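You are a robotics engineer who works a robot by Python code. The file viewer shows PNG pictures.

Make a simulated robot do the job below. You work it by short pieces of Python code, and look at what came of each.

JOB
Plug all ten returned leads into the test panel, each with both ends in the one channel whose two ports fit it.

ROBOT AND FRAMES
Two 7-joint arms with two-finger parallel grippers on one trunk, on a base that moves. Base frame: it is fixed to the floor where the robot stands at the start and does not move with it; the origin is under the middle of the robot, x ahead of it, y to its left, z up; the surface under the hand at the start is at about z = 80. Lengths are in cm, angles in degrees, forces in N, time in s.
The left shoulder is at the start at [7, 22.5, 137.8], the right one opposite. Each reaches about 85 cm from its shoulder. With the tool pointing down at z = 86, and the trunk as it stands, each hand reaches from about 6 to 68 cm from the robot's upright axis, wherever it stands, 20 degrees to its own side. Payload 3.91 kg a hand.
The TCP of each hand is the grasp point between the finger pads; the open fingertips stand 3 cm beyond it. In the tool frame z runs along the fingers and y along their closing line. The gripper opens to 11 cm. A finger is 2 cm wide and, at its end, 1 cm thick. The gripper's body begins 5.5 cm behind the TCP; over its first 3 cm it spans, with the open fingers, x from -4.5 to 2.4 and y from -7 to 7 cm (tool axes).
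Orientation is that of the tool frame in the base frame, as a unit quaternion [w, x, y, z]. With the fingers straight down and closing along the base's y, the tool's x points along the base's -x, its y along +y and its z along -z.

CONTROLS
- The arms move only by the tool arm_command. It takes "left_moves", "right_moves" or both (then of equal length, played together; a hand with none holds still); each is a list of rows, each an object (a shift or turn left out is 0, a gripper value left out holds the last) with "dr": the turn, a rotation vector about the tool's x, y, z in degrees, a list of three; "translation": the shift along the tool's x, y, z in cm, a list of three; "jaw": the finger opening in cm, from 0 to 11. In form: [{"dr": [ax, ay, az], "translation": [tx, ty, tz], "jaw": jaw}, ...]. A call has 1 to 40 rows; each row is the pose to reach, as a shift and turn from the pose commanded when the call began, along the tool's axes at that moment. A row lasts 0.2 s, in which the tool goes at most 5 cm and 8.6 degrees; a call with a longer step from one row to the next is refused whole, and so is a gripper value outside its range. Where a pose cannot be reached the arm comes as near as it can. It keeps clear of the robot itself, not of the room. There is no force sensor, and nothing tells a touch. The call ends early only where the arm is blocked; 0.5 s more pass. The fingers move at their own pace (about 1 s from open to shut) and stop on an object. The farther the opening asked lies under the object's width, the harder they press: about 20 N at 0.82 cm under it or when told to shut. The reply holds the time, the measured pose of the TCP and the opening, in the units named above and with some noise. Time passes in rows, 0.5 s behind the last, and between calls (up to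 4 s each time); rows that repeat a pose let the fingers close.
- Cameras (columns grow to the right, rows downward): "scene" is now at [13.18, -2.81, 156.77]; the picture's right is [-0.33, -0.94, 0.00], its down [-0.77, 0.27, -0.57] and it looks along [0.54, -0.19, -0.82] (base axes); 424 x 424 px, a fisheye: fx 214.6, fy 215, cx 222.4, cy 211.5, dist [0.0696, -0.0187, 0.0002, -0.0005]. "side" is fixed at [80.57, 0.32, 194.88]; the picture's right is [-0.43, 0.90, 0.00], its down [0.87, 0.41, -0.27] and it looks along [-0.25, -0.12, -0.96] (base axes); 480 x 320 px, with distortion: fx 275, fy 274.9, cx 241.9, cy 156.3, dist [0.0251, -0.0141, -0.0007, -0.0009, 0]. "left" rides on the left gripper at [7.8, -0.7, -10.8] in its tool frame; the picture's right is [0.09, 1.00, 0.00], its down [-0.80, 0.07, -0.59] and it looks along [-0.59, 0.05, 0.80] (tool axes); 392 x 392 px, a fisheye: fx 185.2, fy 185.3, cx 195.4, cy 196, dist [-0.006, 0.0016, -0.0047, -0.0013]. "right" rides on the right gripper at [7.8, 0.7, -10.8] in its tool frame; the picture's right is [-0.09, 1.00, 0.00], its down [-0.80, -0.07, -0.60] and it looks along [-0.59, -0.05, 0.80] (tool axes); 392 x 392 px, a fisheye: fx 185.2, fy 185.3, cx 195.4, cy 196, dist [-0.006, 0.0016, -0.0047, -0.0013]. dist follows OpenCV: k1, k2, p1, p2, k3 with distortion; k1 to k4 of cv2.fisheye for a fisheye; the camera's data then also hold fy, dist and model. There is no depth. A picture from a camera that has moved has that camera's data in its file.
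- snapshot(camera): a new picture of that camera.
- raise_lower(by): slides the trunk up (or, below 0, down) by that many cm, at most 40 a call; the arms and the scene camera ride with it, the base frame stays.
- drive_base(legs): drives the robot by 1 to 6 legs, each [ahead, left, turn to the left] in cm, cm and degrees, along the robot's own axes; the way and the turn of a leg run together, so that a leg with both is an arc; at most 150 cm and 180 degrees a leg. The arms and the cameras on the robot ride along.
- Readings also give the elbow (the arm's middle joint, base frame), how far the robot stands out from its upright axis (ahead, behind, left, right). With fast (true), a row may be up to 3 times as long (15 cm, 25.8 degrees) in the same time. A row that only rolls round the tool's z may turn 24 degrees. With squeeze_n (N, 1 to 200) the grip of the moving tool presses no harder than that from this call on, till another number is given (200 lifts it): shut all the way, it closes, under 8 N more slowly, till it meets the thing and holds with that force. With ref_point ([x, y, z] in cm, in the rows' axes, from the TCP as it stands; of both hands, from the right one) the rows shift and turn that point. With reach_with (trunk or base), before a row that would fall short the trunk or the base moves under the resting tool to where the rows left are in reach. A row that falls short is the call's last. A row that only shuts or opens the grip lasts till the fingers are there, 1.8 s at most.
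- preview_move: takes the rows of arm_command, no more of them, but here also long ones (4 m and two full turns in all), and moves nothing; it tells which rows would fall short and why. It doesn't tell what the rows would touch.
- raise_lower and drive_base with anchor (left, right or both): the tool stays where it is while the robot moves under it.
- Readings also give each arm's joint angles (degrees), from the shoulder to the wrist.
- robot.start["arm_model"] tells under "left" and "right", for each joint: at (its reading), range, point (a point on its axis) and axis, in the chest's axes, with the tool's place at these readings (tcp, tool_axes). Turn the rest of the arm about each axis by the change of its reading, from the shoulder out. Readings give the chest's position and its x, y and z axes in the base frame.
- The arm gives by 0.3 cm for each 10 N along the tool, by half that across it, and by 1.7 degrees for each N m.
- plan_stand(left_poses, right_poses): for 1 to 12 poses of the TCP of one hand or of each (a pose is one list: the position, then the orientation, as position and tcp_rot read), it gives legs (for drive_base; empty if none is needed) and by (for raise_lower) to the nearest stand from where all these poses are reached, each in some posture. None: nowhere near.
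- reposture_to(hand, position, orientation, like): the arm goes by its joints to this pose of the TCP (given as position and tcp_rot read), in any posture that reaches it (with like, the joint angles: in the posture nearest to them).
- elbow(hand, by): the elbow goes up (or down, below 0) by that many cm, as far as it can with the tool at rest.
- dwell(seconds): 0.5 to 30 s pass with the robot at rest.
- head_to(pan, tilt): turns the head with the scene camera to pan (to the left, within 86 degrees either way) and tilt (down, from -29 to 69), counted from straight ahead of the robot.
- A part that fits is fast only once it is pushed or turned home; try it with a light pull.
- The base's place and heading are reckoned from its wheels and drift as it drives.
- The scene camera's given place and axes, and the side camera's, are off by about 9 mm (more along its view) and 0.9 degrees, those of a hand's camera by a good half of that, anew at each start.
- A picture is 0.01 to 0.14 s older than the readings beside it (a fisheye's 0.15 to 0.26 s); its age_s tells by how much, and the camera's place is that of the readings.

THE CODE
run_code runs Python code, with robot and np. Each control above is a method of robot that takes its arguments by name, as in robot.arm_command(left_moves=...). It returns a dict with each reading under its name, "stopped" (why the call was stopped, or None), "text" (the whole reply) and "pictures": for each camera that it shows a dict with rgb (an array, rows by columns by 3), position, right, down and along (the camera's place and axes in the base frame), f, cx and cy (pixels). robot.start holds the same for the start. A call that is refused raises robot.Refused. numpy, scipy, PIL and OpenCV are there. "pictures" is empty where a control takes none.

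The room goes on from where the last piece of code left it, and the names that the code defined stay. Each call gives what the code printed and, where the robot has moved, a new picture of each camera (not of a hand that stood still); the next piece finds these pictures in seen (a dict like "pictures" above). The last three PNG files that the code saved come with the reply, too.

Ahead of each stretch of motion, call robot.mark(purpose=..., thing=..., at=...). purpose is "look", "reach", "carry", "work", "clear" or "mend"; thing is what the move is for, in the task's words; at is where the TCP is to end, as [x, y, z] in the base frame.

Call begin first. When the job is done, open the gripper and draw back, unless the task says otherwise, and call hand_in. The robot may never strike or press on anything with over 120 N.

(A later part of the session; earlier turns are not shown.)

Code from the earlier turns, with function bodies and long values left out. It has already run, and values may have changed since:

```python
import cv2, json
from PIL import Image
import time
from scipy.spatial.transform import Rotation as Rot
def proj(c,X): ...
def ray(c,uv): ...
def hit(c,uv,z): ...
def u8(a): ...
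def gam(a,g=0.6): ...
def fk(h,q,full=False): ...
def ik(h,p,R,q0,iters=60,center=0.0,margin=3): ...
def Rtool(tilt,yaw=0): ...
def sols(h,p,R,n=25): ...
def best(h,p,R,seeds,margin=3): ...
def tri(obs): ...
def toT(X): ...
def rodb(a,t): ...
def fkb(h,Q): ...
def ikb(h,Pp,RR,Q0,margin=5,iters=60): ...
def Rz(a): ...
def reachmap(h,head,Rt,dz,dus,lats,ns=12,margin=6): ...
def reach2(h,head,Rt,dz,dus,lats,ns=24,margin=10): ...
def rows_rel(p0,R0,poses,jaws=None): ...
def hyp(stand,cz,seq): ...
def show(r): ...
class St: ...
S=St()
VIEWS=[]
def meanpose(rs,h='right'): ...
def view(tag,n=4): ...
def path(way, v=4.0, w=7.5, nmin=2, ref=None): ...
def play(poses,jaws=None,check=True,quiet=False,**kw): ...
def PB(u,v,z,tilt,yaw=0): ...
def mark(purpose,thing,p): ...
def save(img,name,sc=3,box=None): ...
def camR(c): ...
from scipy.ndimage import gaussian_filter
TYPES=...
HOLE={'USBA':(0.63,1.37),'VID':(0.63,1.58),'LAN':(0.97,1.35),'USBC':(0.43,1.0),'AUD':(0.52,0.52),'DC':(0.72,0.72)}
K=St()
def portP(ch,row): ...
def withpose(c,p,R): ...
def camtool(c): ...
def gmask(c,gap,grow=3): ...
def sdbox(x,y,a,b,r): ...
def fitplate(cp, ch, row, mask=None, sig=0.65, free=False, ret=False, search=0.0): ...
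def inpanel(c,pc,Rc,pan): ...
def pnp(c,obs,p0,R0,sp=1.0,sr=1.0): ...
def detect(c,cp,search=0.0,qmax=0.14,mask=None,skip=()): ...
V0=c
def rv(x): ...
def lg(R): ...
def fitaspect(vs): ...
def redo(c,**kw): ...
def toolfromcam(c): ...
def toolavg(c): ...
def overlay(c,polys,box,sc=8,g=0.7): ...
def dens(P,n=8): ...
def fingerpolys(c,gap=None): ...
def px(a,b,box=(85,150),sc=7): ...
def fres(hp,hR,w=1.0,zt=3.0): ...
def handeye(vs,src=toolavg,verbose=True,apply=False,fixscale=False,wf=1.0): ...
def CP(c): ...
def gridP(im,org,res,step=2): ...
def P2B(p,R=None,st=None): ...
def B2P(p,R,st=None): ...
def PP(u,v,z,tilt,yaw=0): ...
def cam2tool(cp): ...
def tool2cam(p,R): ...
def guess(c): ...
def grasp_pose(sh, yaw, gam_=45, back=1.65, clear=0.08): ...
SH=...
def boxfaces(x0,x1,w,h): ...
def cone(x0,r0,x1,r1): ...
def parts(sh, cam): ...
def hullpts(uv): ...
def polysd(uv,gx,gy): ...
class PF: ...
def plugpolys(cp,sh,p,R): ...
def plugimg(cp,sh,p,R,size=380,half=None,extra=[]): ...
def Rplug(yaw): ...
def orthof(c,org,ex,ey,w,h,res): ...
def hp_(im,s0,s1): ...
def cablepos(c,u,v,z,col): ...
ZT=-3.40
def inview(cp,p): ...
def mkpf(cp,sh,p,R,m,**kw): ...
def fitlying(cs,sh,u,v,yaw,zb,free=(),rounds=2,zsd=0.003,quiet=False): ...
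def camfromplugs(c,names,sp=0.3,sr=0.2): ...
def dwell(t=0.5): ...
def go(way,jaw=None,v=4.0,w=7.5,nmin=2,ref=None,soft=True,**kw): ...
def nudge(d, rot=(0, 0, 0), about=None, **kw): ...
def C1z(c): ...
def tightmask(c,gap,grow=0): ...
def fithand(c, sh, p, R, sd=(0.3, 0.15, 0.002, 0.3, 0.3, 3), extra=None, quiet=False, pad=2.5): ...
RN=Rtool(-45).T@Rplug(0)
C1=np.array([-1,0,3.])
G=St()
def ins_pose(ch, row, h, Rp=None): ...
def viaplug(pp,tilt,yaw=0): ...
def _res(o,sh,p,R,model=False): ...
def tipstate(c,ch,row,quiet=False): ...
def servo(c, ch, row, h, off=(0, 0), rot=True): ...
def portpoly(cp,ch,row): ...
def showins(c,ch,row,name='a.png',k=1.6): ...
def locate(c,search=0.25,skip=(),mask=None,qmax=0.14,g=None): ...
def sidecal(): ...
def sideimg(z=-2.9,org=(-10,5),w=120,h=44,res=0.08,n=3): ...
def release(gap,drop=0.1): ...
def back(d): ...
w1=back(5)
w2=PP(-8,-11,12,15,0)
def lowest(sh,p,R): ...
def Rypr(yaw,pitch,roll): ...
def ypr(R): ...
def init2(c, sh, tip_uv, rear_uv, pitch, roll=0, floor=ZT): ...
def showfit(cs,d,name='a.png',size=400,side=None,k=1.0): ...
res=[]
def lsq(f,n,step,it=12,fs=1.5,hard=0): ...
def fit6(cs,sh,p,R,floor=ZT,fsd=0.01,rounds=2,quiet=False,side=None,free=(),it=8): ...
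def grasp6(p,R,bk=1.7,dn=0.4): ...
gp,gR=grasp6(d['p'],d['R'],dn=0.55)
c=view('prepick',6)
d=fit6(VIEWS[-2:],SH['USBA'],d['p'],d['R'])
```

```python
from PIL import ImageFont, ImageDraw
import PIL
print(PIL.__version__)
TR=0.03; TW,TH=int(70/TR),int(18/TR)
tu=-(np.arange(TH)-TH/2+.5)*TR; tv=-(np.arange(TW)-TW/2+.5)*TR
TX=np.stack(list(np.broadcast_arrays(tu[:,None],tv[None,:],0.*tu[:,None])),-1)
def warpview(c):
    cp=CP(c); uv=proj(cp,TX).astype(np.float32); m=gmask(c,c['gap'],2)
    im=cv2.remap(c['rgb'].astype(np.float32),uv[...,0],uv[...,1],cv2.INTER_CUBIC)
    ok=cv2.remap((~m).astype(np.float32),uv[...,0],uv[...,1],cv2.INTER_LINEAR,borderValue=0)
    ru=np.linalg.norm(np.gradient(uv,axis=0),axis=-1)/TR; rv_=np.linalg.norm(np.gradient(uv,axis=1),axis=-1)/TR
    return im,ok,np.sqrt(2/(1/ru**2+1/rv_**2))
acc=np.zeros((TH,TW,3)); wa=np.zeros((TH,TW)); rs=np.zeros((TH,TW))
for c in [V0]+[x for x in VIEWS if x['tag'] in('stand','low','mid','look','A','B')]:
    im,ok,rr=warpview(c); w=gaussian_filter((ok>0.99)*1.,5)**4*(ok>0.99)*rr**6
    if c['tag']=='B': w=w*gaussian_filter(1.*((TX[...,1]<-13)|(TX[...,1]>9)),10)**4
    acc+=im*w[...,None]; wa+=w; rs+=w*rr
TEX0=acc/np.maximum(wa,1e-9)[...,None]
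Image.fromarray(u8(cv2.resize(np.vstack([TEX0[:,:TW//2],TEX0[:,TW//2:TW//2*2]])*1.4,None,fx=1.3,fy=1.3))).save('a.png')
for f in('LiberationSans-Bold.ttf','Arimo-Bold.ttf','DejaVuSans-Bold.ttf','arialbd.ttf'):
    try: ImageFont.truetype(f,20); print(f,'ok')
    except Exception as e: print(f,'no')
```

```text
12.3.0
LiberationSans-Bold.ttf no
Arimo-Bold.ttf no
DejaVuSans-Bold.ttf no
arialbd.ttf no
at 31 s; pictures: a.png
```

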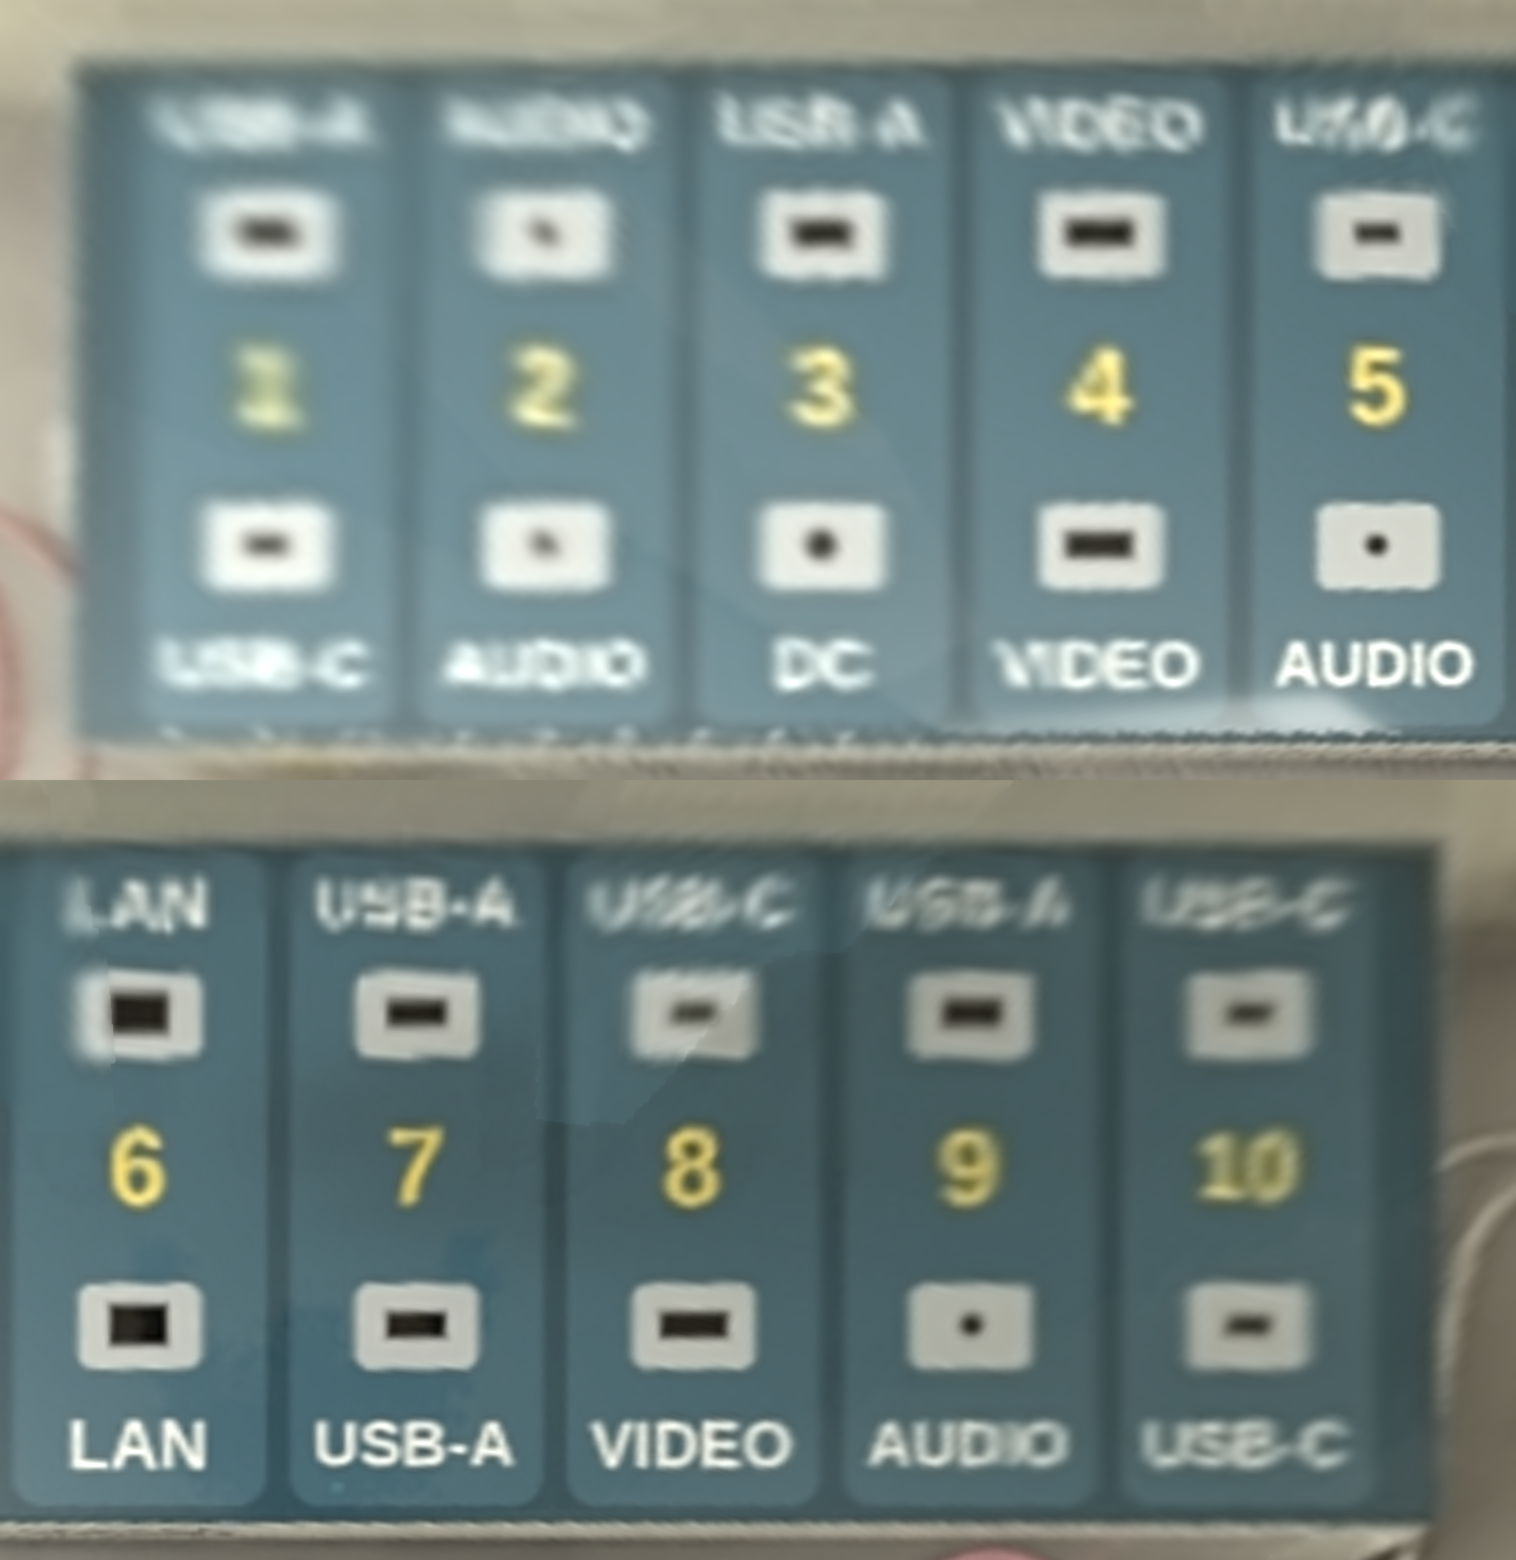

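```python
LUM=np.array([0.3,0.59,0.11],np.float32)
from scipy.ndimage import shift as ndshift, percentile_filter, uniform_filter
Y0=TEX0@LUM
def tsamp(img,u,v):
    return cv2.remap(img.astype(np.float32),(-v/TR+TW/2-.5).astype(np.float32),(-u/TR+TH/2-.5).astype(np.float32),cv2.INTER_LINEAR)
def patch(u0,v0,hu,hv):
    m=(abs(TX[...,0]-u0)<hu)&(abs(TX[...,1]-v0)<hv); return m
def normpatch(u0,v0,hu,hv,top):
    m=patch(u0,v0,hu,hv); rim=m&~patch(u0,v0,hu-0.12,hv-0.08); A=np.c_[np.ones(rim.sum()),TX[rim][:,:2]]; co=np.linalg.lstsq(A,Y0[rim],rcond=None)[0]
    out=np.zeros((TH,TW)); out[m]=(Y0[m]-np.c_[np.ones(m.sum()),TX[m][:,:2]]@co); return out/top
def chv(ch): return (5.5-ch)*K.pitch
def con(ch): return np.median(Y0[patch(-3.6,chv(ch)+1.1,0.6,0.12)])-np.median(Y0[patch(-1.9,chv(ch),0.3,2.0)])
src={'AUD':5,'LAN':6,'USBA':7,'VID':8,'USBC':10,'DC':3}
LAB={k:normpatch(-6.35,chv(ch),0.85,2.6,con(ch)) for k,ch in src.items()}
# place of the rear labels
for k,ch in(('USBA',7),('LAN',6),('VID',4),('USBA',3),('USBC',10)):
    B_=normpatch(6.15,chv(ch),0.9,2.6,con(ch)); m=patch(6.15,chv(ch),0.9,2.6); us=np.arange(12.2,12.8,0.02)
    sc=[np.corrcoef(tsamp(LAB[k],TX[...,0]-a,TX[...,1]-chv(ch)+chv(src[k]))[m],B_[m])[0,1] for a in us]; print(k,ch,us[np.argmax(sc)].round(2),max(sc).round(2))
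pr=Y0[:,(abs(tv+9.6)<2)|(abs(tv+3.2)<2)].mean(1); print([(round(u,2),int(x)) for u,x in zip(tu,pr) if abs(u)>7.3 and abs(u)<8.5][::2])
pr=Y0[abs(tu+1.8)<0.3].mean(0); print([(round(u,2),int(x)) for u,x in zip(tv,pr) if abs(u+6.4)<0.6][::2]); print([(round(u,2),int(x)) for u,x in zip(tv,pr) if abs(abs(u)-33.2)<0.5][::3])
```

```text
USBA 7 12.46 0.86
LAN 6 12.46 0.89
VID 4 12.48 0.83
USBA 3 12.46 0.79
USBC 10 12.46 0.92
[(np.float64(8.48), 98), (np.float64(8.41), 98), (np.float64(8.36), 98), (np.float64(8.3), 98), (np.float64(8.24), 97), (np.float64(8.17), 97), (np.float64(8.12), 97), (np.float64(8.06), 97), (np.float64(8.0), 97), (np.float64(7.94), 96), (np.float64(7.88), 96), (np.float64(7.82), 95), (np.float64(7.76), 92), (np.float64(7.69), 88), (np.float64(7.64), 81), (np.float64(7.57), 74), (np.float64(7.52), 67), (np.float64(7.46), 62), (np.float64(7.4), 59), (np.float64(7.34), 59), (np.float64(-7.3), 76), (np.float64(-7.36), 76), (np.float64(-7.42), 76), (np.float64(-7.48), 76), (np.float64(-7.54), 77), (np.float64(-7.6), 77), (np.float64(-7.66), 77), (np.float64(-7.72), 72), (np.float64(-7.78), 64), (np.float64(-7.84), 61), (np.float64(-7.9), 61), (np.float64(-7.96), 59), (np.float64(-8.02), 55), (np.float64(-8.08), 62), (np.float64(-8.14), 88), (np.float64(-8.2), 116), (np.float64(-8.26), 118), (np.float64(-8.32), 107), (np.float64(-8.38), 99), (np.float64(-8.44), 93)]
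[(np.float64(-5.82), 73), (np.float64(-5.88), 73), (np.float64(-5.94), 73), (np.float64(-6.0), 73), (np.float64(-6.06), 72), (np.float64(-6.12), 68), (np.float64(-6.18), 62), (np.float64(-6.24), 58), (np.float64(-6.3), 58), (np.float64(-6.36), 58), (np.float64(-6.42), 58), (np.float64(-6.48), 57), (np.float64(-6.54), 57), (np.float64(-6.6), 59), (np.float64(-6.66), 63), (np.float64(-6.72), 68), (np.float64(-6.78), 70), (np.float64(-6.84), 72), (np.float64(-6.9), 72), (np.float64(-6.96), 72)]
[(np.float64(33.69), 145), (np.float64(33.6), 145), (np.float64(33.51), 142), (np.float64(33.42), 135), (np.float64(33.33), 125), (np.float64(33.24), 114), (np.float64(33.15), 104), (np.float64(33.06), 95), (np.float64(32.97), 89), (np.float64(32.88), 86), (np.float64(32.79), 84), (np.float64(-32.73), 51), (np.float64(-32.82), 51), (np.float64(-32.91), 52), (np.float64(-33.0), 53), (np.float64(-33.09), 55), (np.float64(-33.18), 58), (np.float64(-33.27), 62), (np.float64(-33.36), 65), (np.float64(-33.45), 69), (np.float64(-33.54), 75), (np.float64(-33.63), 83)]
at 31 s; pictures: none, as the robot has not moved
```

```python
def cov_(d): return np.clip(0.5-d/TR,0,1)
uu,vv=TX[...,0],TX[...,1]
TEX=np.full((TH,TW),-0.17)
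for ch in range(1,11):
    TEX+=0.17*cov_(sdbox(uu+0.2,vv-chv(ch),7.55,2.95,0.8))
    TEX+=normpatch(0,chv(ch),1.2,1.5,con(ch))
    for row in(0,1):
        ty=TYPES[ch][row]; a,b=uu-(row-.5)*7.2,vv-chv(ch); ho=HOLE[ty]
        TEX+=cov_(sdbox(a,b,1.0,1.425,0.3))-1.45*cov_(np.hypot(a,b)-ho[0]/2 if ty in('AUD','DC') else sdbox(a,b,ho[0]/2,ho[1]/2,0.02))
        TEX+=tsamp(LAB[ty],uu-12.46*row,vv-chv(ch)+chv(src[ty]))
TEX=TEX.astype(np.float32); TEXP=[TEX]+[gaussian_filter(TEX,s_) for s_ in(1.2,2.5,5)]
gx2,gy2=np.meshgrid((np.arange(784)+.5)/2-.5,(np.arange(784)+.5)/2-.5)
cam0=withpose(V0,np.zeros(3),np.eye(3)); RAY2=ray(cam0,np.stack([gx2,gy2],-1)).astype(np.float32); RAY1=ray(cam0,np.stack(np.meshgrid(np.arange(392.),np.arange(392.)),-1))
def render(p,R):
    d=RAY2@R.T.astype(np.float32); t=-p[2]/np.minimum(d[...,2],-1e-3); u=p[0]+t*d[...,0]; v=p[1]+t*d[...,1]
    M=cv2.remap(TEXP[1],(-v/TR+TW/2-.5).astype(np.float32),(-u/TR+TH/2-.5).astype(np.float32),cv2.INTER_LINEAR,borderMode=cv2.BORDER_REPLICATE)
    M=cv2.resize(cv2.GaussianBlur(M,(0,0),0.8),(392,392),interpolation=cv2.INTER_AREA)
    d=RAY1@R.T; t=-p[2]/np.minimum(d[...,2],-1e-3); X=p+t[...,None]*d
    return M,X,(d[...,2]<-0.1)&(X[...,0]>-7.9)&(X[...,0]<7.2)&(abs(X[...,1])<32.6)
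PLUGGED={}
def occl(cp):
    m=np.zeros((392,392),np.uint8)
    for (ch,row) in PLUGGED:
        P0=portP(ch,row); pts=P0+np.array([[a,b,z] for a in(-.7,.7) for b in(-1.2,1.2) for z in(0,3.2)])
        if ((pts-cp['position'])@cp['along']).min()>0: cv2.fillConvexPoly(m,cv2.convexHull(np.round(proj(cp,pts)).astype(np.int32)),1)
    return m>0
def gb(a,s_): return cv2.GaussianBlur(a.astype(np.float32),(0,0),s_) if s_>0 else a.astype(np.float32)
EDGE_U=None
def edgepts(c,cp,u,z,vs,rng_=3.0):
    # where the bench's front edge is in the picture: points and offsets along the normal
    Y=c['rgb']@LUM; m=gmask(c,c['gap'],2); out=[]
    for v in vs:
        X=np.array([[u,v+a,z] for a in np.linspace(-0.8,0.8,9)]); uv=proj(cp,X); n=proj(cp,X[4]+[0.3,0,0])-uv[4]; tg=uv[-1]-uv[0]; tg/=np.linalg.norm(tg); n=n-tg*(n@tg); n/=np.linalg.norm(n)
        s_=np.arange(-rng_-2,rng_+2.01,0.25); pts=(uv[None]+s_[:,None,None]*n).astype(np.float32)
        if pts.min()<1 or pts.max()>390 or m[pts[...,1].astype(int),pts[...,0].astype(int)].any(): continue
        pr=cv2.remap(Y.astype(np.float32),pts[...,0],pts[...,1],cv2.INTER_CUBIC).mean(1); g=np.gradient(pr); i=np.argmax(g[8:-8])+8; w=np.maximum(g[i-5:i+6]-0.2*g[i],0)
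        if pr[i+6]-pr[i-6]>20: out.append((X[4],uv[4]+n*(w*s_[i-5:i+6]).sum()/w.sum(),n))
    return out
def dense(c,g=None,sp=0.5,sr=0.7,levels=(3,3,1.5,1.5,0.7,0,0,0,0),mask=None,edge=True,quiet=False,img=None,held=False):
    p0,R0=g if g is not None else c['cp']; p,R=p0.copy(),R0.copy(); Y=(c['rgb']@LUM).astype(np.float32)
    m0=gmask(c,c['gap'],1)
    if held:
        hm=np.zeros((392,392),np.uint8); cv2.fillConvexPoly(hm,cv2.convexHull(np.round(np.vstack([proj(camtool(c),q@G.R.T+G.p) for n,q in parts(G.sh,np.array([0,0,10.]))])).astype(np.int32)),1); m0=m0|(cv2.dilate(hm,np.ones((5,5),np.uint8))>0)
    if mask is not None: m0=m0|mask
    for lv in levels:
        M,X,ok=render(p,R); cp=withpose(c,p,R); ok&=~m0&~occl(cp); okf=ok.astype(np.float32); nb=np.maximum(gb(okf,lv),1e-3)
        Ms=gb(M*okf,lv)/nb if lv else M; Ys=gb(Y*okf,lv)/nb if lv else Y
        if lv: ok=ok&(nb>0.6)
        w=ok.astype(np.float32); sg=7+2*lv
        if ok.sum()<200: H=np.zeros((6,6)); b=np.zeros(6); sig=0; r=w*0
        else:
            for k in range(3):
                sw=np.maximum(gb(w,sg),1e-4); mm=gb(w*Ms,sg)/sw; my=gb(w*Ys,sg)/sw; vm=gb(w*Ms*Ms,sg)/sw-mm*mm; cv_=gb(w*Ms*Ys,sg)/sw-mm*my
                g0=np.clip(cv_[ok].sum()/vm[ok].sum(),40,140); gn=np.clip((cv_+0.004*g0)/(vm+0.004),0.4*g0,1.6*g0); r=Ys-my-gn*(Ms-mm)
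                r2=np.sqrt(np.maximum(gb(r*r*okf,1.2)/np.maximum(gb(okf,1.2),1e-3),0)); gy_,gx_=np.gradient(Ms); gr=gb(np.hypot(gx_,gy_)*gn,1.0)
                w=ok/(1+(r2/(3+(0.35+0.3*lv)*gr))**4).astype(np.float32)
            sel=ok&(np.hypot(gx_,gy_)>0.015); Xs=X[sel]; u0=proj(cp,Xs); J=[]
            for i in range(6):
                e=np.zeros(6); e[i]=0.01; fl=(proj(withpose(c,p+e[:3],rv(e[3:])@R),Xs)-u0)/0.01; J.append(-gn[sel]*(gx_[sel]*fl[:,0]+gy_[sel]*fl[:,1]))
            J=np.array(J).T; ws=w[sel]/(4**2+(0.25*gr[sel])**2)/(6+3*lv*lv); H=(J*ws[:,None]).T@J; b=(J*ws[:,None]).T@r[sel]; sig=np.sqrt((w[sel]*r[sel]**2).sum()/w[sel].sum())
        ne=0
        if edge and EDGE_U is not None:
            E=edgepts(c,cp,EDGE_U,ZT,np.arange(-54,56,3.),3 if lv else 1.5); ne=len(E)
            if ne>3:
                Xe=np.array([e[0] for e in E]); ue=np.array([e[1] for e in E]); n=np.array([e[2] for e in E]); u0=proj(cp,Xe); re=((ue-u0)*n).sum(1); Je=[]
                for i in range(6):
                    e=np.zeros(6); e[i]=0.01; Je.append(((proj(withpose(c,p+e[:3],rv(e[3:])@R),Xe)-u0)*n).sum(1)/0.01)
                Je=np.array(Je).T; we=1/0.2**2/(1+(re/(0.4+lv))**2); H=H+(Je*we[:,None]).T@Je; b=b+(Je*we[:,None]).T@re
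        pw=1/np.array([sp]*3+[sr]*3)**2; H=H+np.diag(pw); b=b-pw*np.r_[p-p0,lg(R@R0.T)]
        dx=np.linalg.solve(H,b); p=p+dx[:3]; R=rv(dx[3:])@R
    c['cp']=(p,R); c['cov']=np.linalg.inv(H); sd=np.sqrt(np.diag(c['cov'])); c['good']=sd[:3].max()<0.05; t=cam2tool(c['cp']); g0=guess(c); cm=B2P(*c['cmd'],c['stand'])
    if not quiet: print(c['tag'],'px',int(ok.sum()),'edge',ne,'rms %.1f'%sig,'last',abs(dx).max().round(3),'sd',sd[:3].max().round(3),sd[3:].max().round(2),'tool',t[0].round(2),'vis-read',(t[0]-cam2tool(g0)[0]).round(2),lg(R@g0[1].T).round(2),'vis-cmd',(t[0]-cm[0]).round(2),lg(t[1]@cm[1].T).round(2))
    if img: Image.fromarray(u8(cv2.resize(np.hstack([Y*1.3,128+4*r*ok]),None,fx=2,fy=2,interpolation=cv2.INTER_CUBIC))).save(img)
t0=time.time()
for c in [V0]+[x for x in VIEWS if x.get('obs') and len(x['obs'])>4]:
    if c['tag']=='B': PLUGGED[(7,1)]='blue'
    old=c['cp']; dense(c,levels=(1.5,0.7,0,0,0,0),img='a.png' if c['tag']=='near2' else None,held=c['gap']<2); print('      vs plates',(cam2tool(c['cp'])[0]-cam2tool(old)[0]).round(3),lg(c['cp'][1]@old[1].T).round(2))
print(time.time()-t0)
for c in [V0]+[x for x in VIEWS if x['tag'] in('stand','low','A')]:
    E=edgepts(c,CP(c),-32.2,ZT,np.arange(-54,56,3.),4); X=hit(CP(c),np.array([e[1] for e in E]),ZT); print(c['tag'],len(E),np.polyfit(X[:,1],X[:,0],1).round(4),np.median(X[:,0]).round(3),X[:,0].std().round(3))
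```

```text
start px 4295 edge 0 rms 5.4 last 0.001 sd 0.144 0.16 tool [-29.33 -17.91  31.  ] vis-read [ 0.12 -0.05  0.08] [ 0.08 -0.09  0.11] vis-cmd [ 0.17 -0.01  0.05] [ 0.06 -0.16  0.11]
      vs plates [ 0.063 -0.046  0.008] [0.06 0.07 0.04]
stand px 9974 edge 0 rms 4.7 last 0.0 sd 0.063 0.09 tool [-18.87  15.26  31.19] vis-read [-0.13  0.07  0.27] [-0.11  0.15 -0.03] vis-cmd [-0.16  0.09  0.23] [-0.15  0.18 -0.05]
      vs plates [ 0.035 -0.026  0.01 ] [0.03 0.05 0.02]
low px 10724 edge 0 rms 4.7 last 0.0 sd 0.042 0.07 tool [-18.89  15.33  25.16] vis-read [-0.03  0.08  0.16] [-0.12  0.1  -0.03] vis-cmd [-0.18  0.16  0.2 ] [-0.09  0.16 -0.06]
      vs plates [0.025 0.003 0.004] [-0.02  0.04  0.01]
mid px 20866 edge 0 rms 4.9 last 0.0 sd 0.016 0.04 tool [-7.47  4.55 13.65] vis-read [ 0.08  0.01 -0.01] [-0.12 -0.06 -0.05] vis-cmd [-0.28 -0.08  0.05] [-0.11  0.35  0.03]
      vs plates [0.01  0.    0.008] [0.   0.03 0.  ]
look px 39455 edge 0 rms 4.9 last 0.0 sd 0.007 0.02 tool [-0.73 -7.34  6.79] vis-read [-0.3   0.07  0.09] [-0.   -0.16  0.18] vis-cmd [-0.63 -0.02  0.19] [-0.11  0.13  0.3 ]
      vs plates [-0.003 -0.     0.006] [0.01 0.   0.  ]
A px 7869 edge 0 rms 5.0 last 0.0 sd 0.038 0.09 tool [-13.84  -5.09  11.76] vis-read [ 0.26 -0.04 -0.06] [-0.08 -0.52 -0.29] vis-cmd [-0.01 -0.1   0.07] [-0.29 -0.55 -0.11]
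      vs plates [-0.01   0.007 -0.007] [-0.01 -0.06 -0.  ]
preins px 42245 edge 0 rms 5.6 last 0.0 sd 0.003 0.02 tool [ 0.83 -9.61  6.17] vis-read [-0.36 -0.04  0.26] [-0.26  0.86 -0.11] vis-cmd [-0.68 -0.05  0.19] [-0.41  0.78 -0.3 ]
      vs plates [-0.     0.005  0.012] [-0.    0.04  0.01]
near px 43676 edge 0 rms 5.5 last 0.001 sd 0.003 0.02 tool [ 1.33 -9.66  4.13] vis-read [-0.33 -0.07  0.14] [-0.41  0.28  0.04] vis-cmd [-0.53 -0.13  0.1 ] [-0.49  0.33 -0.03]
      vs plates [0.002 0.003 0.008] [-0.    0.05 -0.02]
near2 px 42527 edge 0 rms 5.5 last 0.0 sd 0.003 0.02 tool [ 1.19 -9.57  4.04] vis-read [-0.27 -0.08  0.06] [-0.28 -0.06 -0.19] vis-cmd [-0.49 -0.1   0.1 ] [-0.4  -0.07 -0.19]
      vs plates [0.001 0.003 0.009] [ 0.    0.04 -0.01]
in1 px 41484 edge 0 rms 5.5 last 0.0 sd 0.003 0.02 tool [ 1.11 -9.59  3.81] vis-read [-0.26  0.    0.  ] [-0.09  0.02 -0.14] vis-cmd [-0.5  -0.1   0.27] [-0.26 -0.32 -0.2 ]
      vs plates [0.001 0.002 0.01 ] [-0.    0.03 -0.02]
in2 px 40626 edge 0 rms 5.5 last 0.0 sd 0.003 0.02 tool [ 1.09 -9.58  3.59] vis-read [-0.24 -0.07  0.04] [-0.28 -0.   -0.11] vis-cmd [-0.52 -0.1   0.5 ] [-0.35 -0.63 -0.22]
      vs plates [0.002 0.003 0.008] [-0.    0.04 -0.02]
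in3 px 40201 edge 0 rms 5.5 last 0.0 sd 0.003 0.02 tool [ 1.11 -9.54  3.28] vis-read [-0.34 -0.09  0.21] [-0.66 -1.09 -0.08] vis-cmd [-0.59 -0.05  0.6 ] [-0.5  -1.3  -0.35]
      vs plates [-0.     0.003  0.009] [-0.01  0.05 -0.02]
in4 px 40414 edge 0 rms 5.4 last 0.0 sd 0.003 0.02 tool [ 1.15 -9.55  3.09] vis-read [-0.23 -0.04  0.02] [-0.18  0.13 -0.2 ] vis-cmd [-0.57 -0.07  0.86] [ 0.   -0.69 -0.48]
      vs plates [0.001 0.002 0.006] [-0.    0.05 -0.01]
pull px 41592 edge 0 rms 5.4 last 0.0 sd 0.003 0.02 tool [ 1.21 -9.56  3.13] vis-read [-0.27  0.01 -0.02] [-0.22 -0.14 -0.27] vis-cmd [-0.48 -0.08 -0.03] [ 0.03  0.23 -0.33]
      vs plates [0.002 0.002 0.008] [-0.    0.03 -0.02]
B px 20150 edge 0 rms 5.1 last 0.0 sd 0.013 0.04 tool [ -8.46 -10.99  12.09] vis-read [-0.27  0.09 -0.04] [-0.08 -1.48 -0.07] vis-cmd [-0.46  0.01  0.09] [-0.33 -1.18 -0.15]
      vs plates [0.012 0.004 0.007] [-0.    0.04  0.01]
10.38245153427124
start 33 [  0.0003 -32.7781] -32.751 0.24
stand 18 [  0.001  -32.7811] -32.77 0.025
low 16 [  0.0014 -32.765 ] -32.748 0.028
A 12 [  0.0009 -32.5767] -32.58 0.011
at 31 s; pictures: a.png
```

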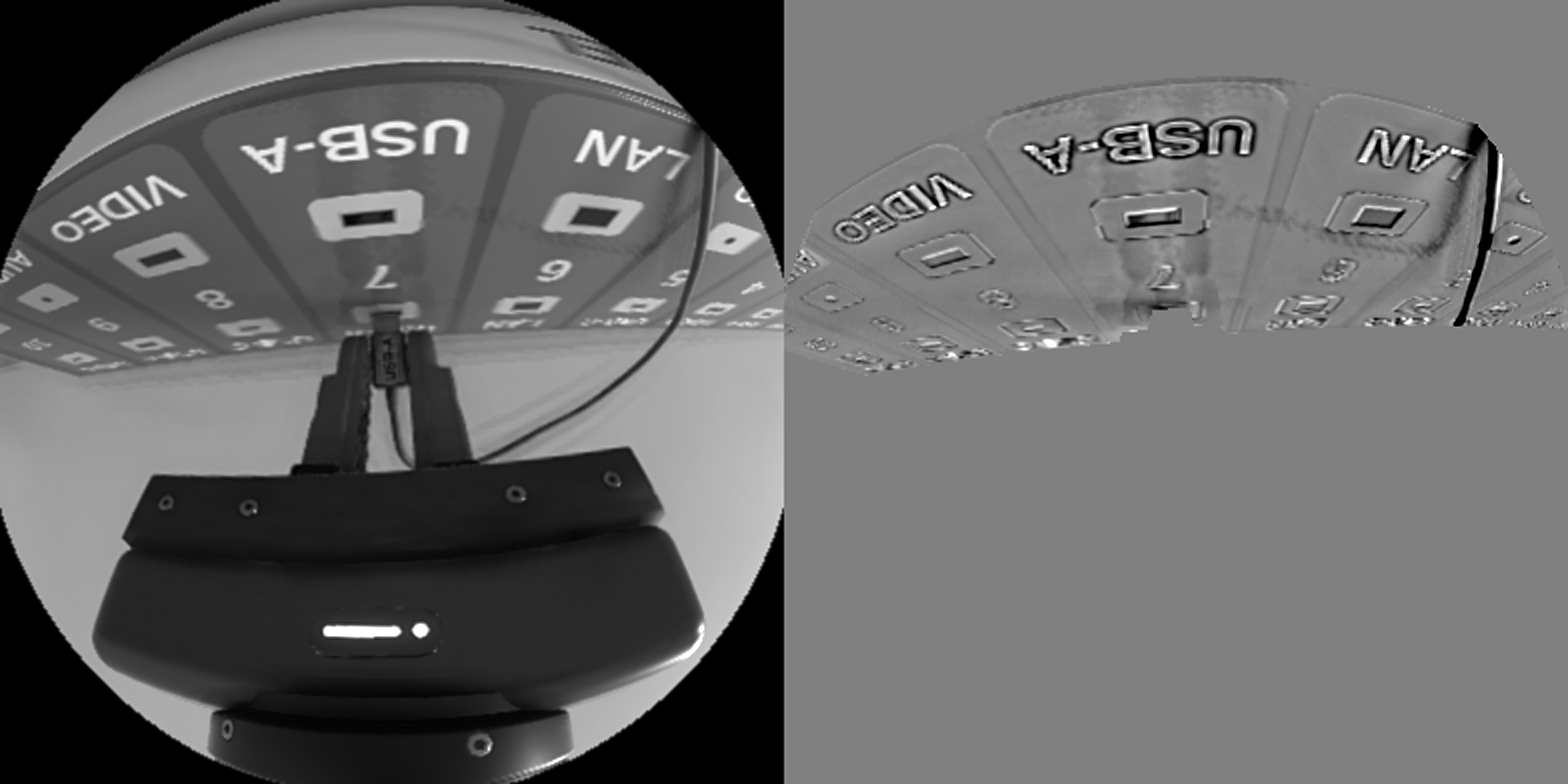

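```python
_edgepts=edgepts
def edgepts(c,cp,u,z,vs,rng_=3.0): return _edgepts(c,cp,u,z-0.66,vs,rng_)
EDGE_U=-32.90
c=VIEWS[-1]; dense(c,guess(c),edge=False,img='b.png'); a=c['cp']
E=edgepts(c,CP(c),EDGE_U,ZT,np.arange(-54,56,3.),3); X=hit(CP(c),np.array([e[1] for e in E]),ZT-0.66); print(len(E),np.polyfit(X[:,1],X[:,0],1).round(4),X[:,0].std().round(3))
camfromplugs(c,['purpL','purpR','oraR','oraL','pinkJ']); 
dense(c,guess(c))
d=fit6(VIEWS[-2:],SH['USBA'],d['p'],d['R']); d2=fit6(VIEWS[-2:],SH['USBA'],d['p'],d['R'],floor=None); showfit(VIEWS[-2:],d2)
```

```text
prepick px 2762 edge 0 rms 3.9 last 0.001 sd 0.046 0.15 tool [-15.26  -2.83   4.15] vis-read [-0.05 -0.03  0.13] [-0.25  0.15  0.02] vis-cmd [-0.45  0.01  0.11] [-0.37  0.12  0.2 ]
6 [  0.0007 -32.9798] 0.016
prepick shift [ 0.147 -0.06  -0.038  0.193  0.591 -0.021] sd [0.005 0.008 0.004 0.017 0.012 0.014] tool [-15.24  -2.85   4.05] vis-cmd [-0.43 -0.02  0.01] [-0.18  0.71  0.18]
prepick px 2758 edge 6 rms 3.9 last 0.0 sd 0.037 0.05 tool [-15.26  -2.85   4.11] vis-read [-0.05 -0.06  0.1 ] [-0.23 -0.02  0.04] vis-cmd [-0.46 -0.02  0.07] [-0.34 -0.05  0.22]
shoulder [-14.441  -4.36   -2.715] ypr [20.6 27.9 13.3] lowest -0.029 rms 0.532 sd [0.   0.   0.01 0.42 0.24 0.11] 2 {}
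shoulder [-14.402  -4.358  -2.76 ] ypr [21.  29.8 14. ] lowest -0.099 rms 0.533 sd [0.01 0.   0.01 0.44 0.28 0.11] 2 {}
at 31 s; pictures: b.png, a.png
```

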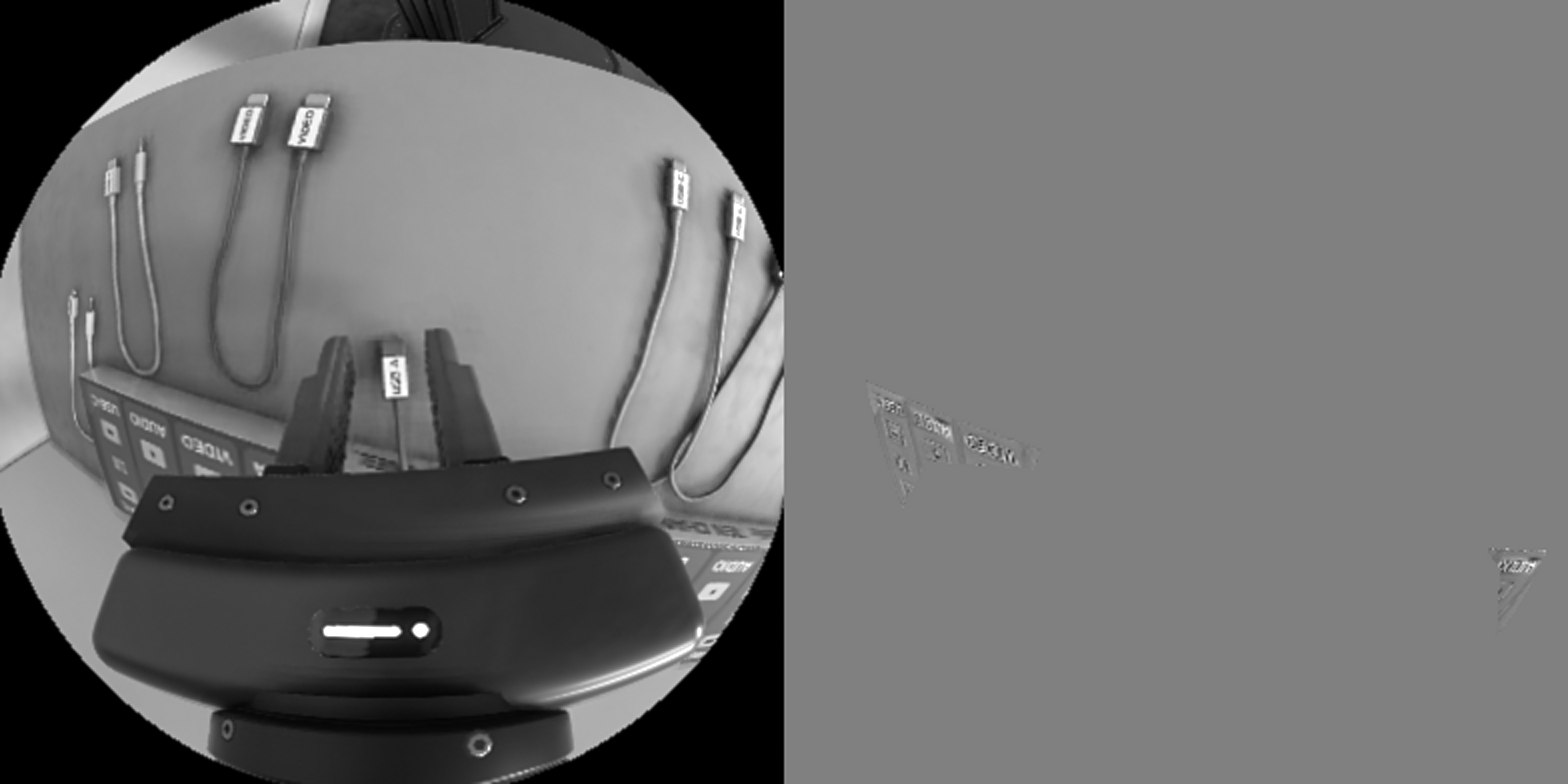

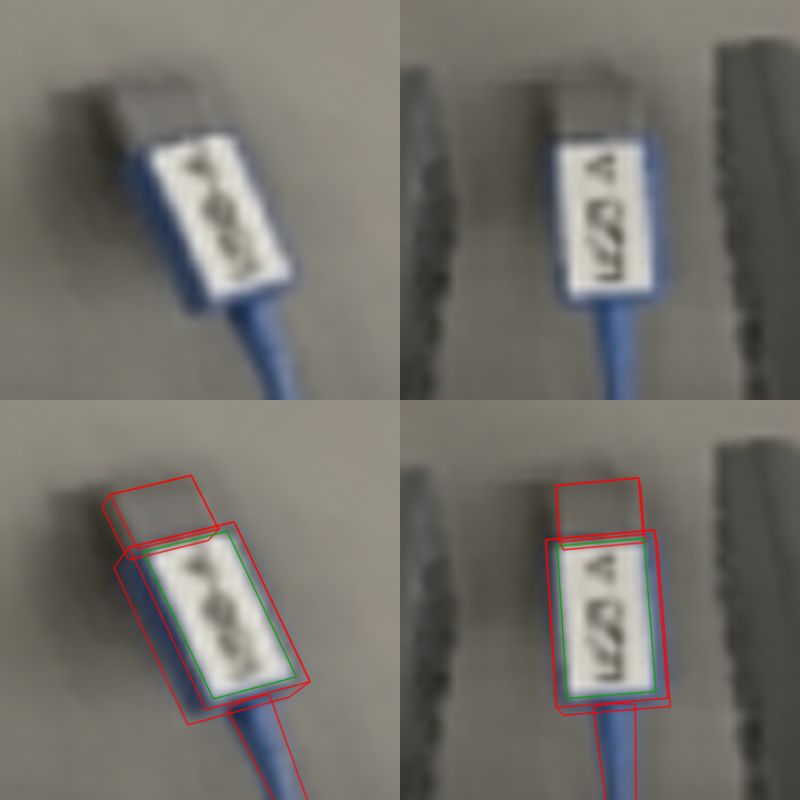

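```python
BODY=(np.array([(228,710),(183,805),(192,822),(142,940),(142,978),(172,1014),(316,1068),(310,1180),(864,1180),(860,1078),(1012,1014),(1058,947),(1002,800),(1000,768),(948,669),(770,686),(700,692),(470,709)])/3.)
def gmask(c,gap,grow=3):
    ct=camtool(c); m=np.zeros((392,392),np.uint8)
    for sg in(-1,1):
        for (z0,z1,t) in((-6,-0.4,1.9),(-0.6,3.05,1.2)):
            pts=np.array([[x,sg*(gap/2+y),z] for x in(-1.03,1.03) for y in(0.05,t) for z in np.linspace(z0,z1,5)])
            cv2.fillConvexPoly(m,cv2.convexHull(np.round(proj(ct,pts)).astype(np.int32)),1)
    cv2.fillPoly(m,[np.round(BODY).astype(np.int32)],1)
    yy,xx=np.mgrid[:392,:392]; m[np.hypot(xx-195.4,yy-196)>208]=1
    return cv2.dilate(m,np.ones((2*grow+1,2*grow+1),np.uint8))>0
c=VIEWS[-1]; dense(c)
d=fit6(VIEWS[-2:],SH['USBA'],d['p'],d['R'],floor=ZT-0.03)
def viscmd(c):
    t=cam2tool(c['cp']); cm=B2P(*c['cmd'],c['stand']); return t[0]-cm[0]
S.D=viscmd(c); gp,gR=grasp6(d['p'],d['R'],dn=0.55); print('C1 over bench',(gp+gR@[-1,1.5,3])[2]-ZT,(gp+gR@[-1,-1.5,3])[2]-ZT,(gp+gR@[-1,-2.6,3])[2]-ZT,(gp+gR@[-1,2.6,3])[2]-ZT)
```

```text
prepick px 3844 edge 7 rms 3.9 last 0.0 sd 0.032 0.04 tool [-15.26  -2.84   4.11] vis-read [-0.05 -0.05  0.1 ] [-0.24 -0.01  0.03] vis-cmd [-0.45 -0.01  0.08] [-0.35 -0.03  0.21]
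shoulder [-14.43   -4.356  -2.735] ypr [20.7 28.2 13.5] lowest -0.053 rms 0.529 sd [0.   0.   0.01 0.42 0.24 0.11] 2 {}
C1 over bench 0.6889425809775767 1.3051601971645073 1.5311066564330487 0.4629961217090357
at 31 s; pictures: none, as the robot has not moved
```

```python
def target(p,R,c):
    # command for the true tool pose (p,R) (panel frame), by the offsets seen in picture c
    t=cam2tool(c['cp']); cm=B2P(*c['cmd'],c['stand']); return P2B(p-(t[0]-cm[0]),(t[1]@cm[1].T).T@R)
w=target(gp,gR,VIEWS[-1]); mark('reach',S.thing,w[0])
go([w],v=1.6,soft=False); dwell(); c=view('pick',8); dense(c,guess(c))
d3=fit6(VIEWS[-3:],SH['USBA'],d['p'],d['R'],floor=ZT-0.03); d4=fit6(VIEWS[-3:],SH['USBA'],d['p'],d['R'],floor=None); showfit(VIEWS[-3:],d3)
tp,tR=cam2tool(c['cp'])
for q in(d3,d4): print('rel C1',(RN.T@(tR.T@(q['p']-tp)-C1)).round(3),'tip',(RN.T@(tR.T@(q['p']+q['R'][:,0]*.85-tp)-C1)).round(3),lg(RN.T@tR.T@q['R']).round(1))
```

```text
t 32.6 rows 4 tcp [64.15  3.97 83.97] meas-cmd [-0.4  -0.2  -0.04] [-0.19  0.01  0.07] gap 2.97 q [38.0, 73.4, -70.7, 91.1, -77.3, -6.8, 148.6] chest 131.77
t 33.1 meas-cmd [-0.38 -0.17 -0.03] [-0.06 -0.09 -0.05] gap 2.97 [38.0, 73.4, -70.7, 91.1, -77.4, -6.8, 148.7]
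pick px 4821 edge 0 rms 3.5 last 0.0 sd 0.029 0.08 tool [-13.01  -3.31   0.7 ] vis-read [-0.1   0.08  0.06] [-0.18  0.11  0.04] vis-cmd [-0.43 -0.06  0.08] [-0.28 -0.    0.03]
shoulder [-14.421  -4.345  -2.75 ] ypr [20.8 29.  12.3] lowest -0.066 rms 0.505 sd [0.   0.   0.01 0.37 0.2  0.09] 3 {}
shoulder [-14.386  -4.347  -2.796] ypr [21.2 30.7 13. ] lowest -0.135 rms 0.505 sd [0.   0.   0.01 0.39 0.22 0.09] 3 {}
rel C1 [ 1.7   -0.051  0.539] tip [ 2.55  -0.049  0.527] [-1.2  0.8  0.1]
rel C1 [ 1.694 -0.05   0.481] tip [ 2.543 -0.049  0.442] [-0.8  2.6  0.1]
at 33 s; pictures: scene, right, side, a.png
```

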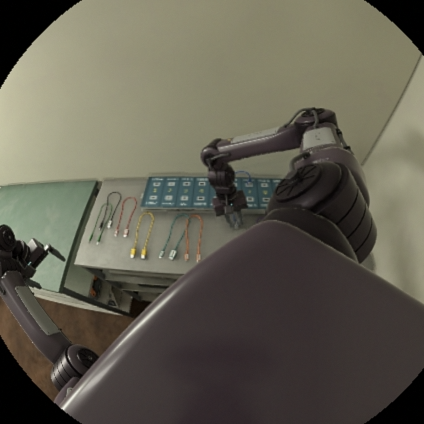

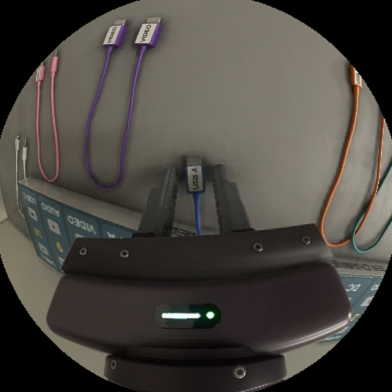

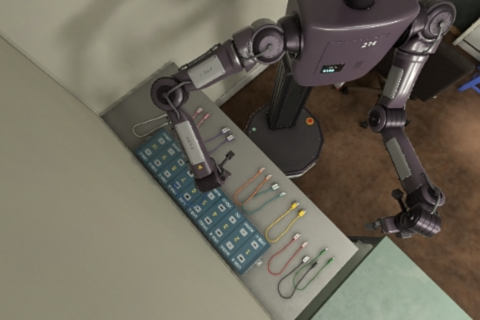

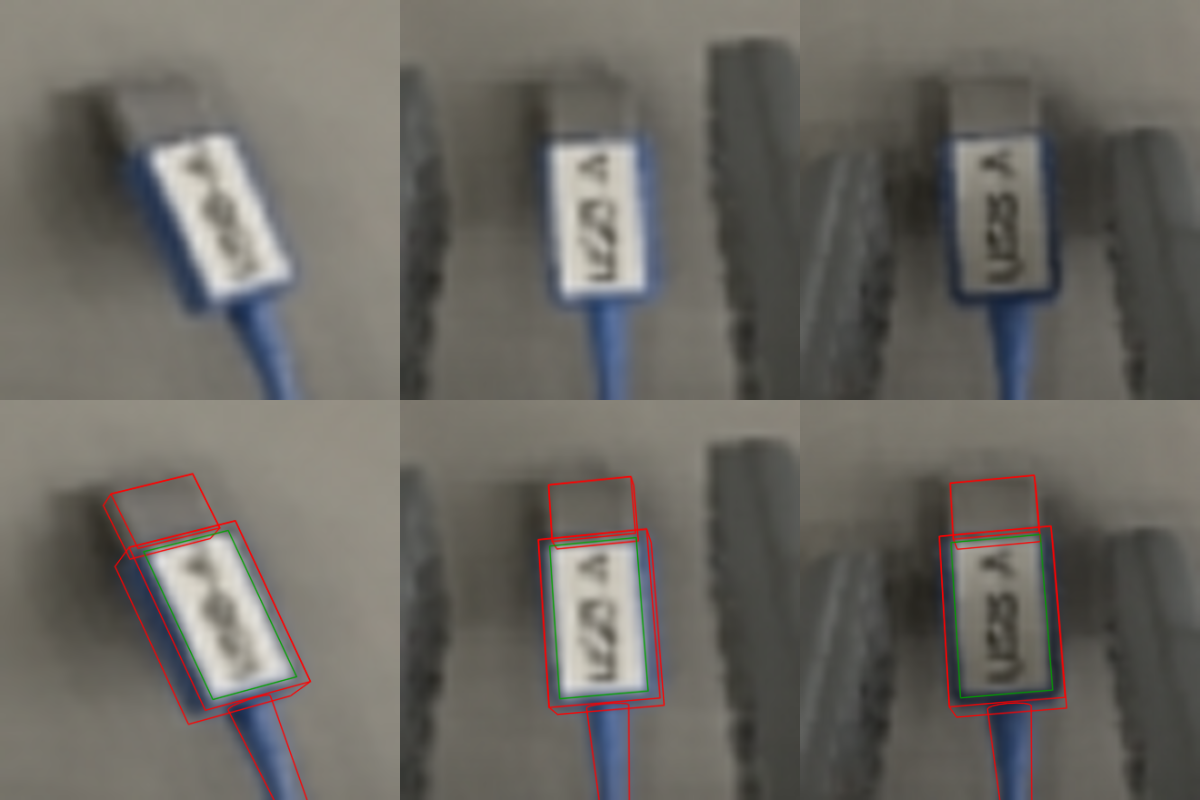

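```python
def close(**kw):
    w=(S.p,S.R); return play([w,w],[0,0],check=False,**kw)
def setG(sh,rel,rot=(0,0,0)): G.sh=sh; G.p=C1+RN@np.asarray(rel,float); G.R=RN@rv(rot)
def relG(): return (RN.T@(G.p-C1)).round(3),lg(RN.T@G.R).round(1)
def handimg(cs,name='a.png',ks=None):
    ims=[]
    for i,c in enumerate(cs):
        c2=dict(c); c2['rgb']=c['rgb']*min(2.2,110/np.median(c['rgb'][155:200,180:210]@LUM)); box=(168,135,222,207)
        ims.append(np.vstack([overlay(c2,[],box,7,0.9),overlay(c2,plugpolys(camtool(c),G.sh,G.p,G.R),box,7,0.9)]))
    Image.fromarray(np.hstack(ims)).save(name)
setG(SH['USBA'],[1.7,0,0.53],(0,1.0,0))
close(); cg=view('grip',6)
def viaP(pp,R): return P2B(np.array(pp,float)-R@G.p,R)
ip,iR=ins_pose(7,0,1.0); tp,tR=B2P(S.p,S.R); sp_=tp+tR@G.p; S.D=np.array([-0.52,-0.08,0.1])
Rm=lambda a:rv(a*lg(iR@tR.T))@tR
mark('carry',S.thing,P2B(ip))
go([viaP(sp_+[0.5,-0.3,3.5],Rm(0.15)),viaP([-8,-7.5,3.5],Rm(0.65)),P2B(ip-S.D,iR)],ref=G.p,v=3.5,w=7,soft=False); dwell()
c=view('preins',6); dense(c,guess(c),held=True); tipstate(c,7,0)
handimg([VIEWS[-3],cg,c]); showins(c,7,0,'b.png')
```

```text
t 34.3 rows 2 tcp [64.32  4.19 84.05] meas-cmd [-0.23  0.02  0.04] [-0.2  -0.01 -0.04] gap 1.47 q [38.1, 73.2, -70.7, 90.9, -77.5, -6.7, 148.6] chest 131.77
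t 36.9 rows 11 tcp [71.48 -2.26 88.38] meas-cmd [-0.27 -0.1   0.08] [-0.13  0.42 -0.1 ] gap 1.47 q [17.3, 97.5, -85.6, 119.3, 8.8, -56.9, 134.0] chest 131.67
t 37.4 meas-cmd [-0.21  0.07  0.18] [-0.11  0.09  0.02] gap 1.47 [17.2, 97.3, -85.6, 119.2, 9.5, -57.2, 133.5]
preins px 17921 edge 1 rms 4.9 last 0.0 sd 0.007 0.02 tool [-5.84 -9.59  5.02] vis-read [-0.26 -0.16 -0.03] [-0.26  0.25 -0.25] vis-cmd [-0.52 -0.07  0.12] [-0.4   0.32 -0.31]
  tip-port [-0.023 -0.026  1.006] turn [-0.4   0.32 -0.31]
at 37 s; pictures: scene, right, side, a.png, b.png
```

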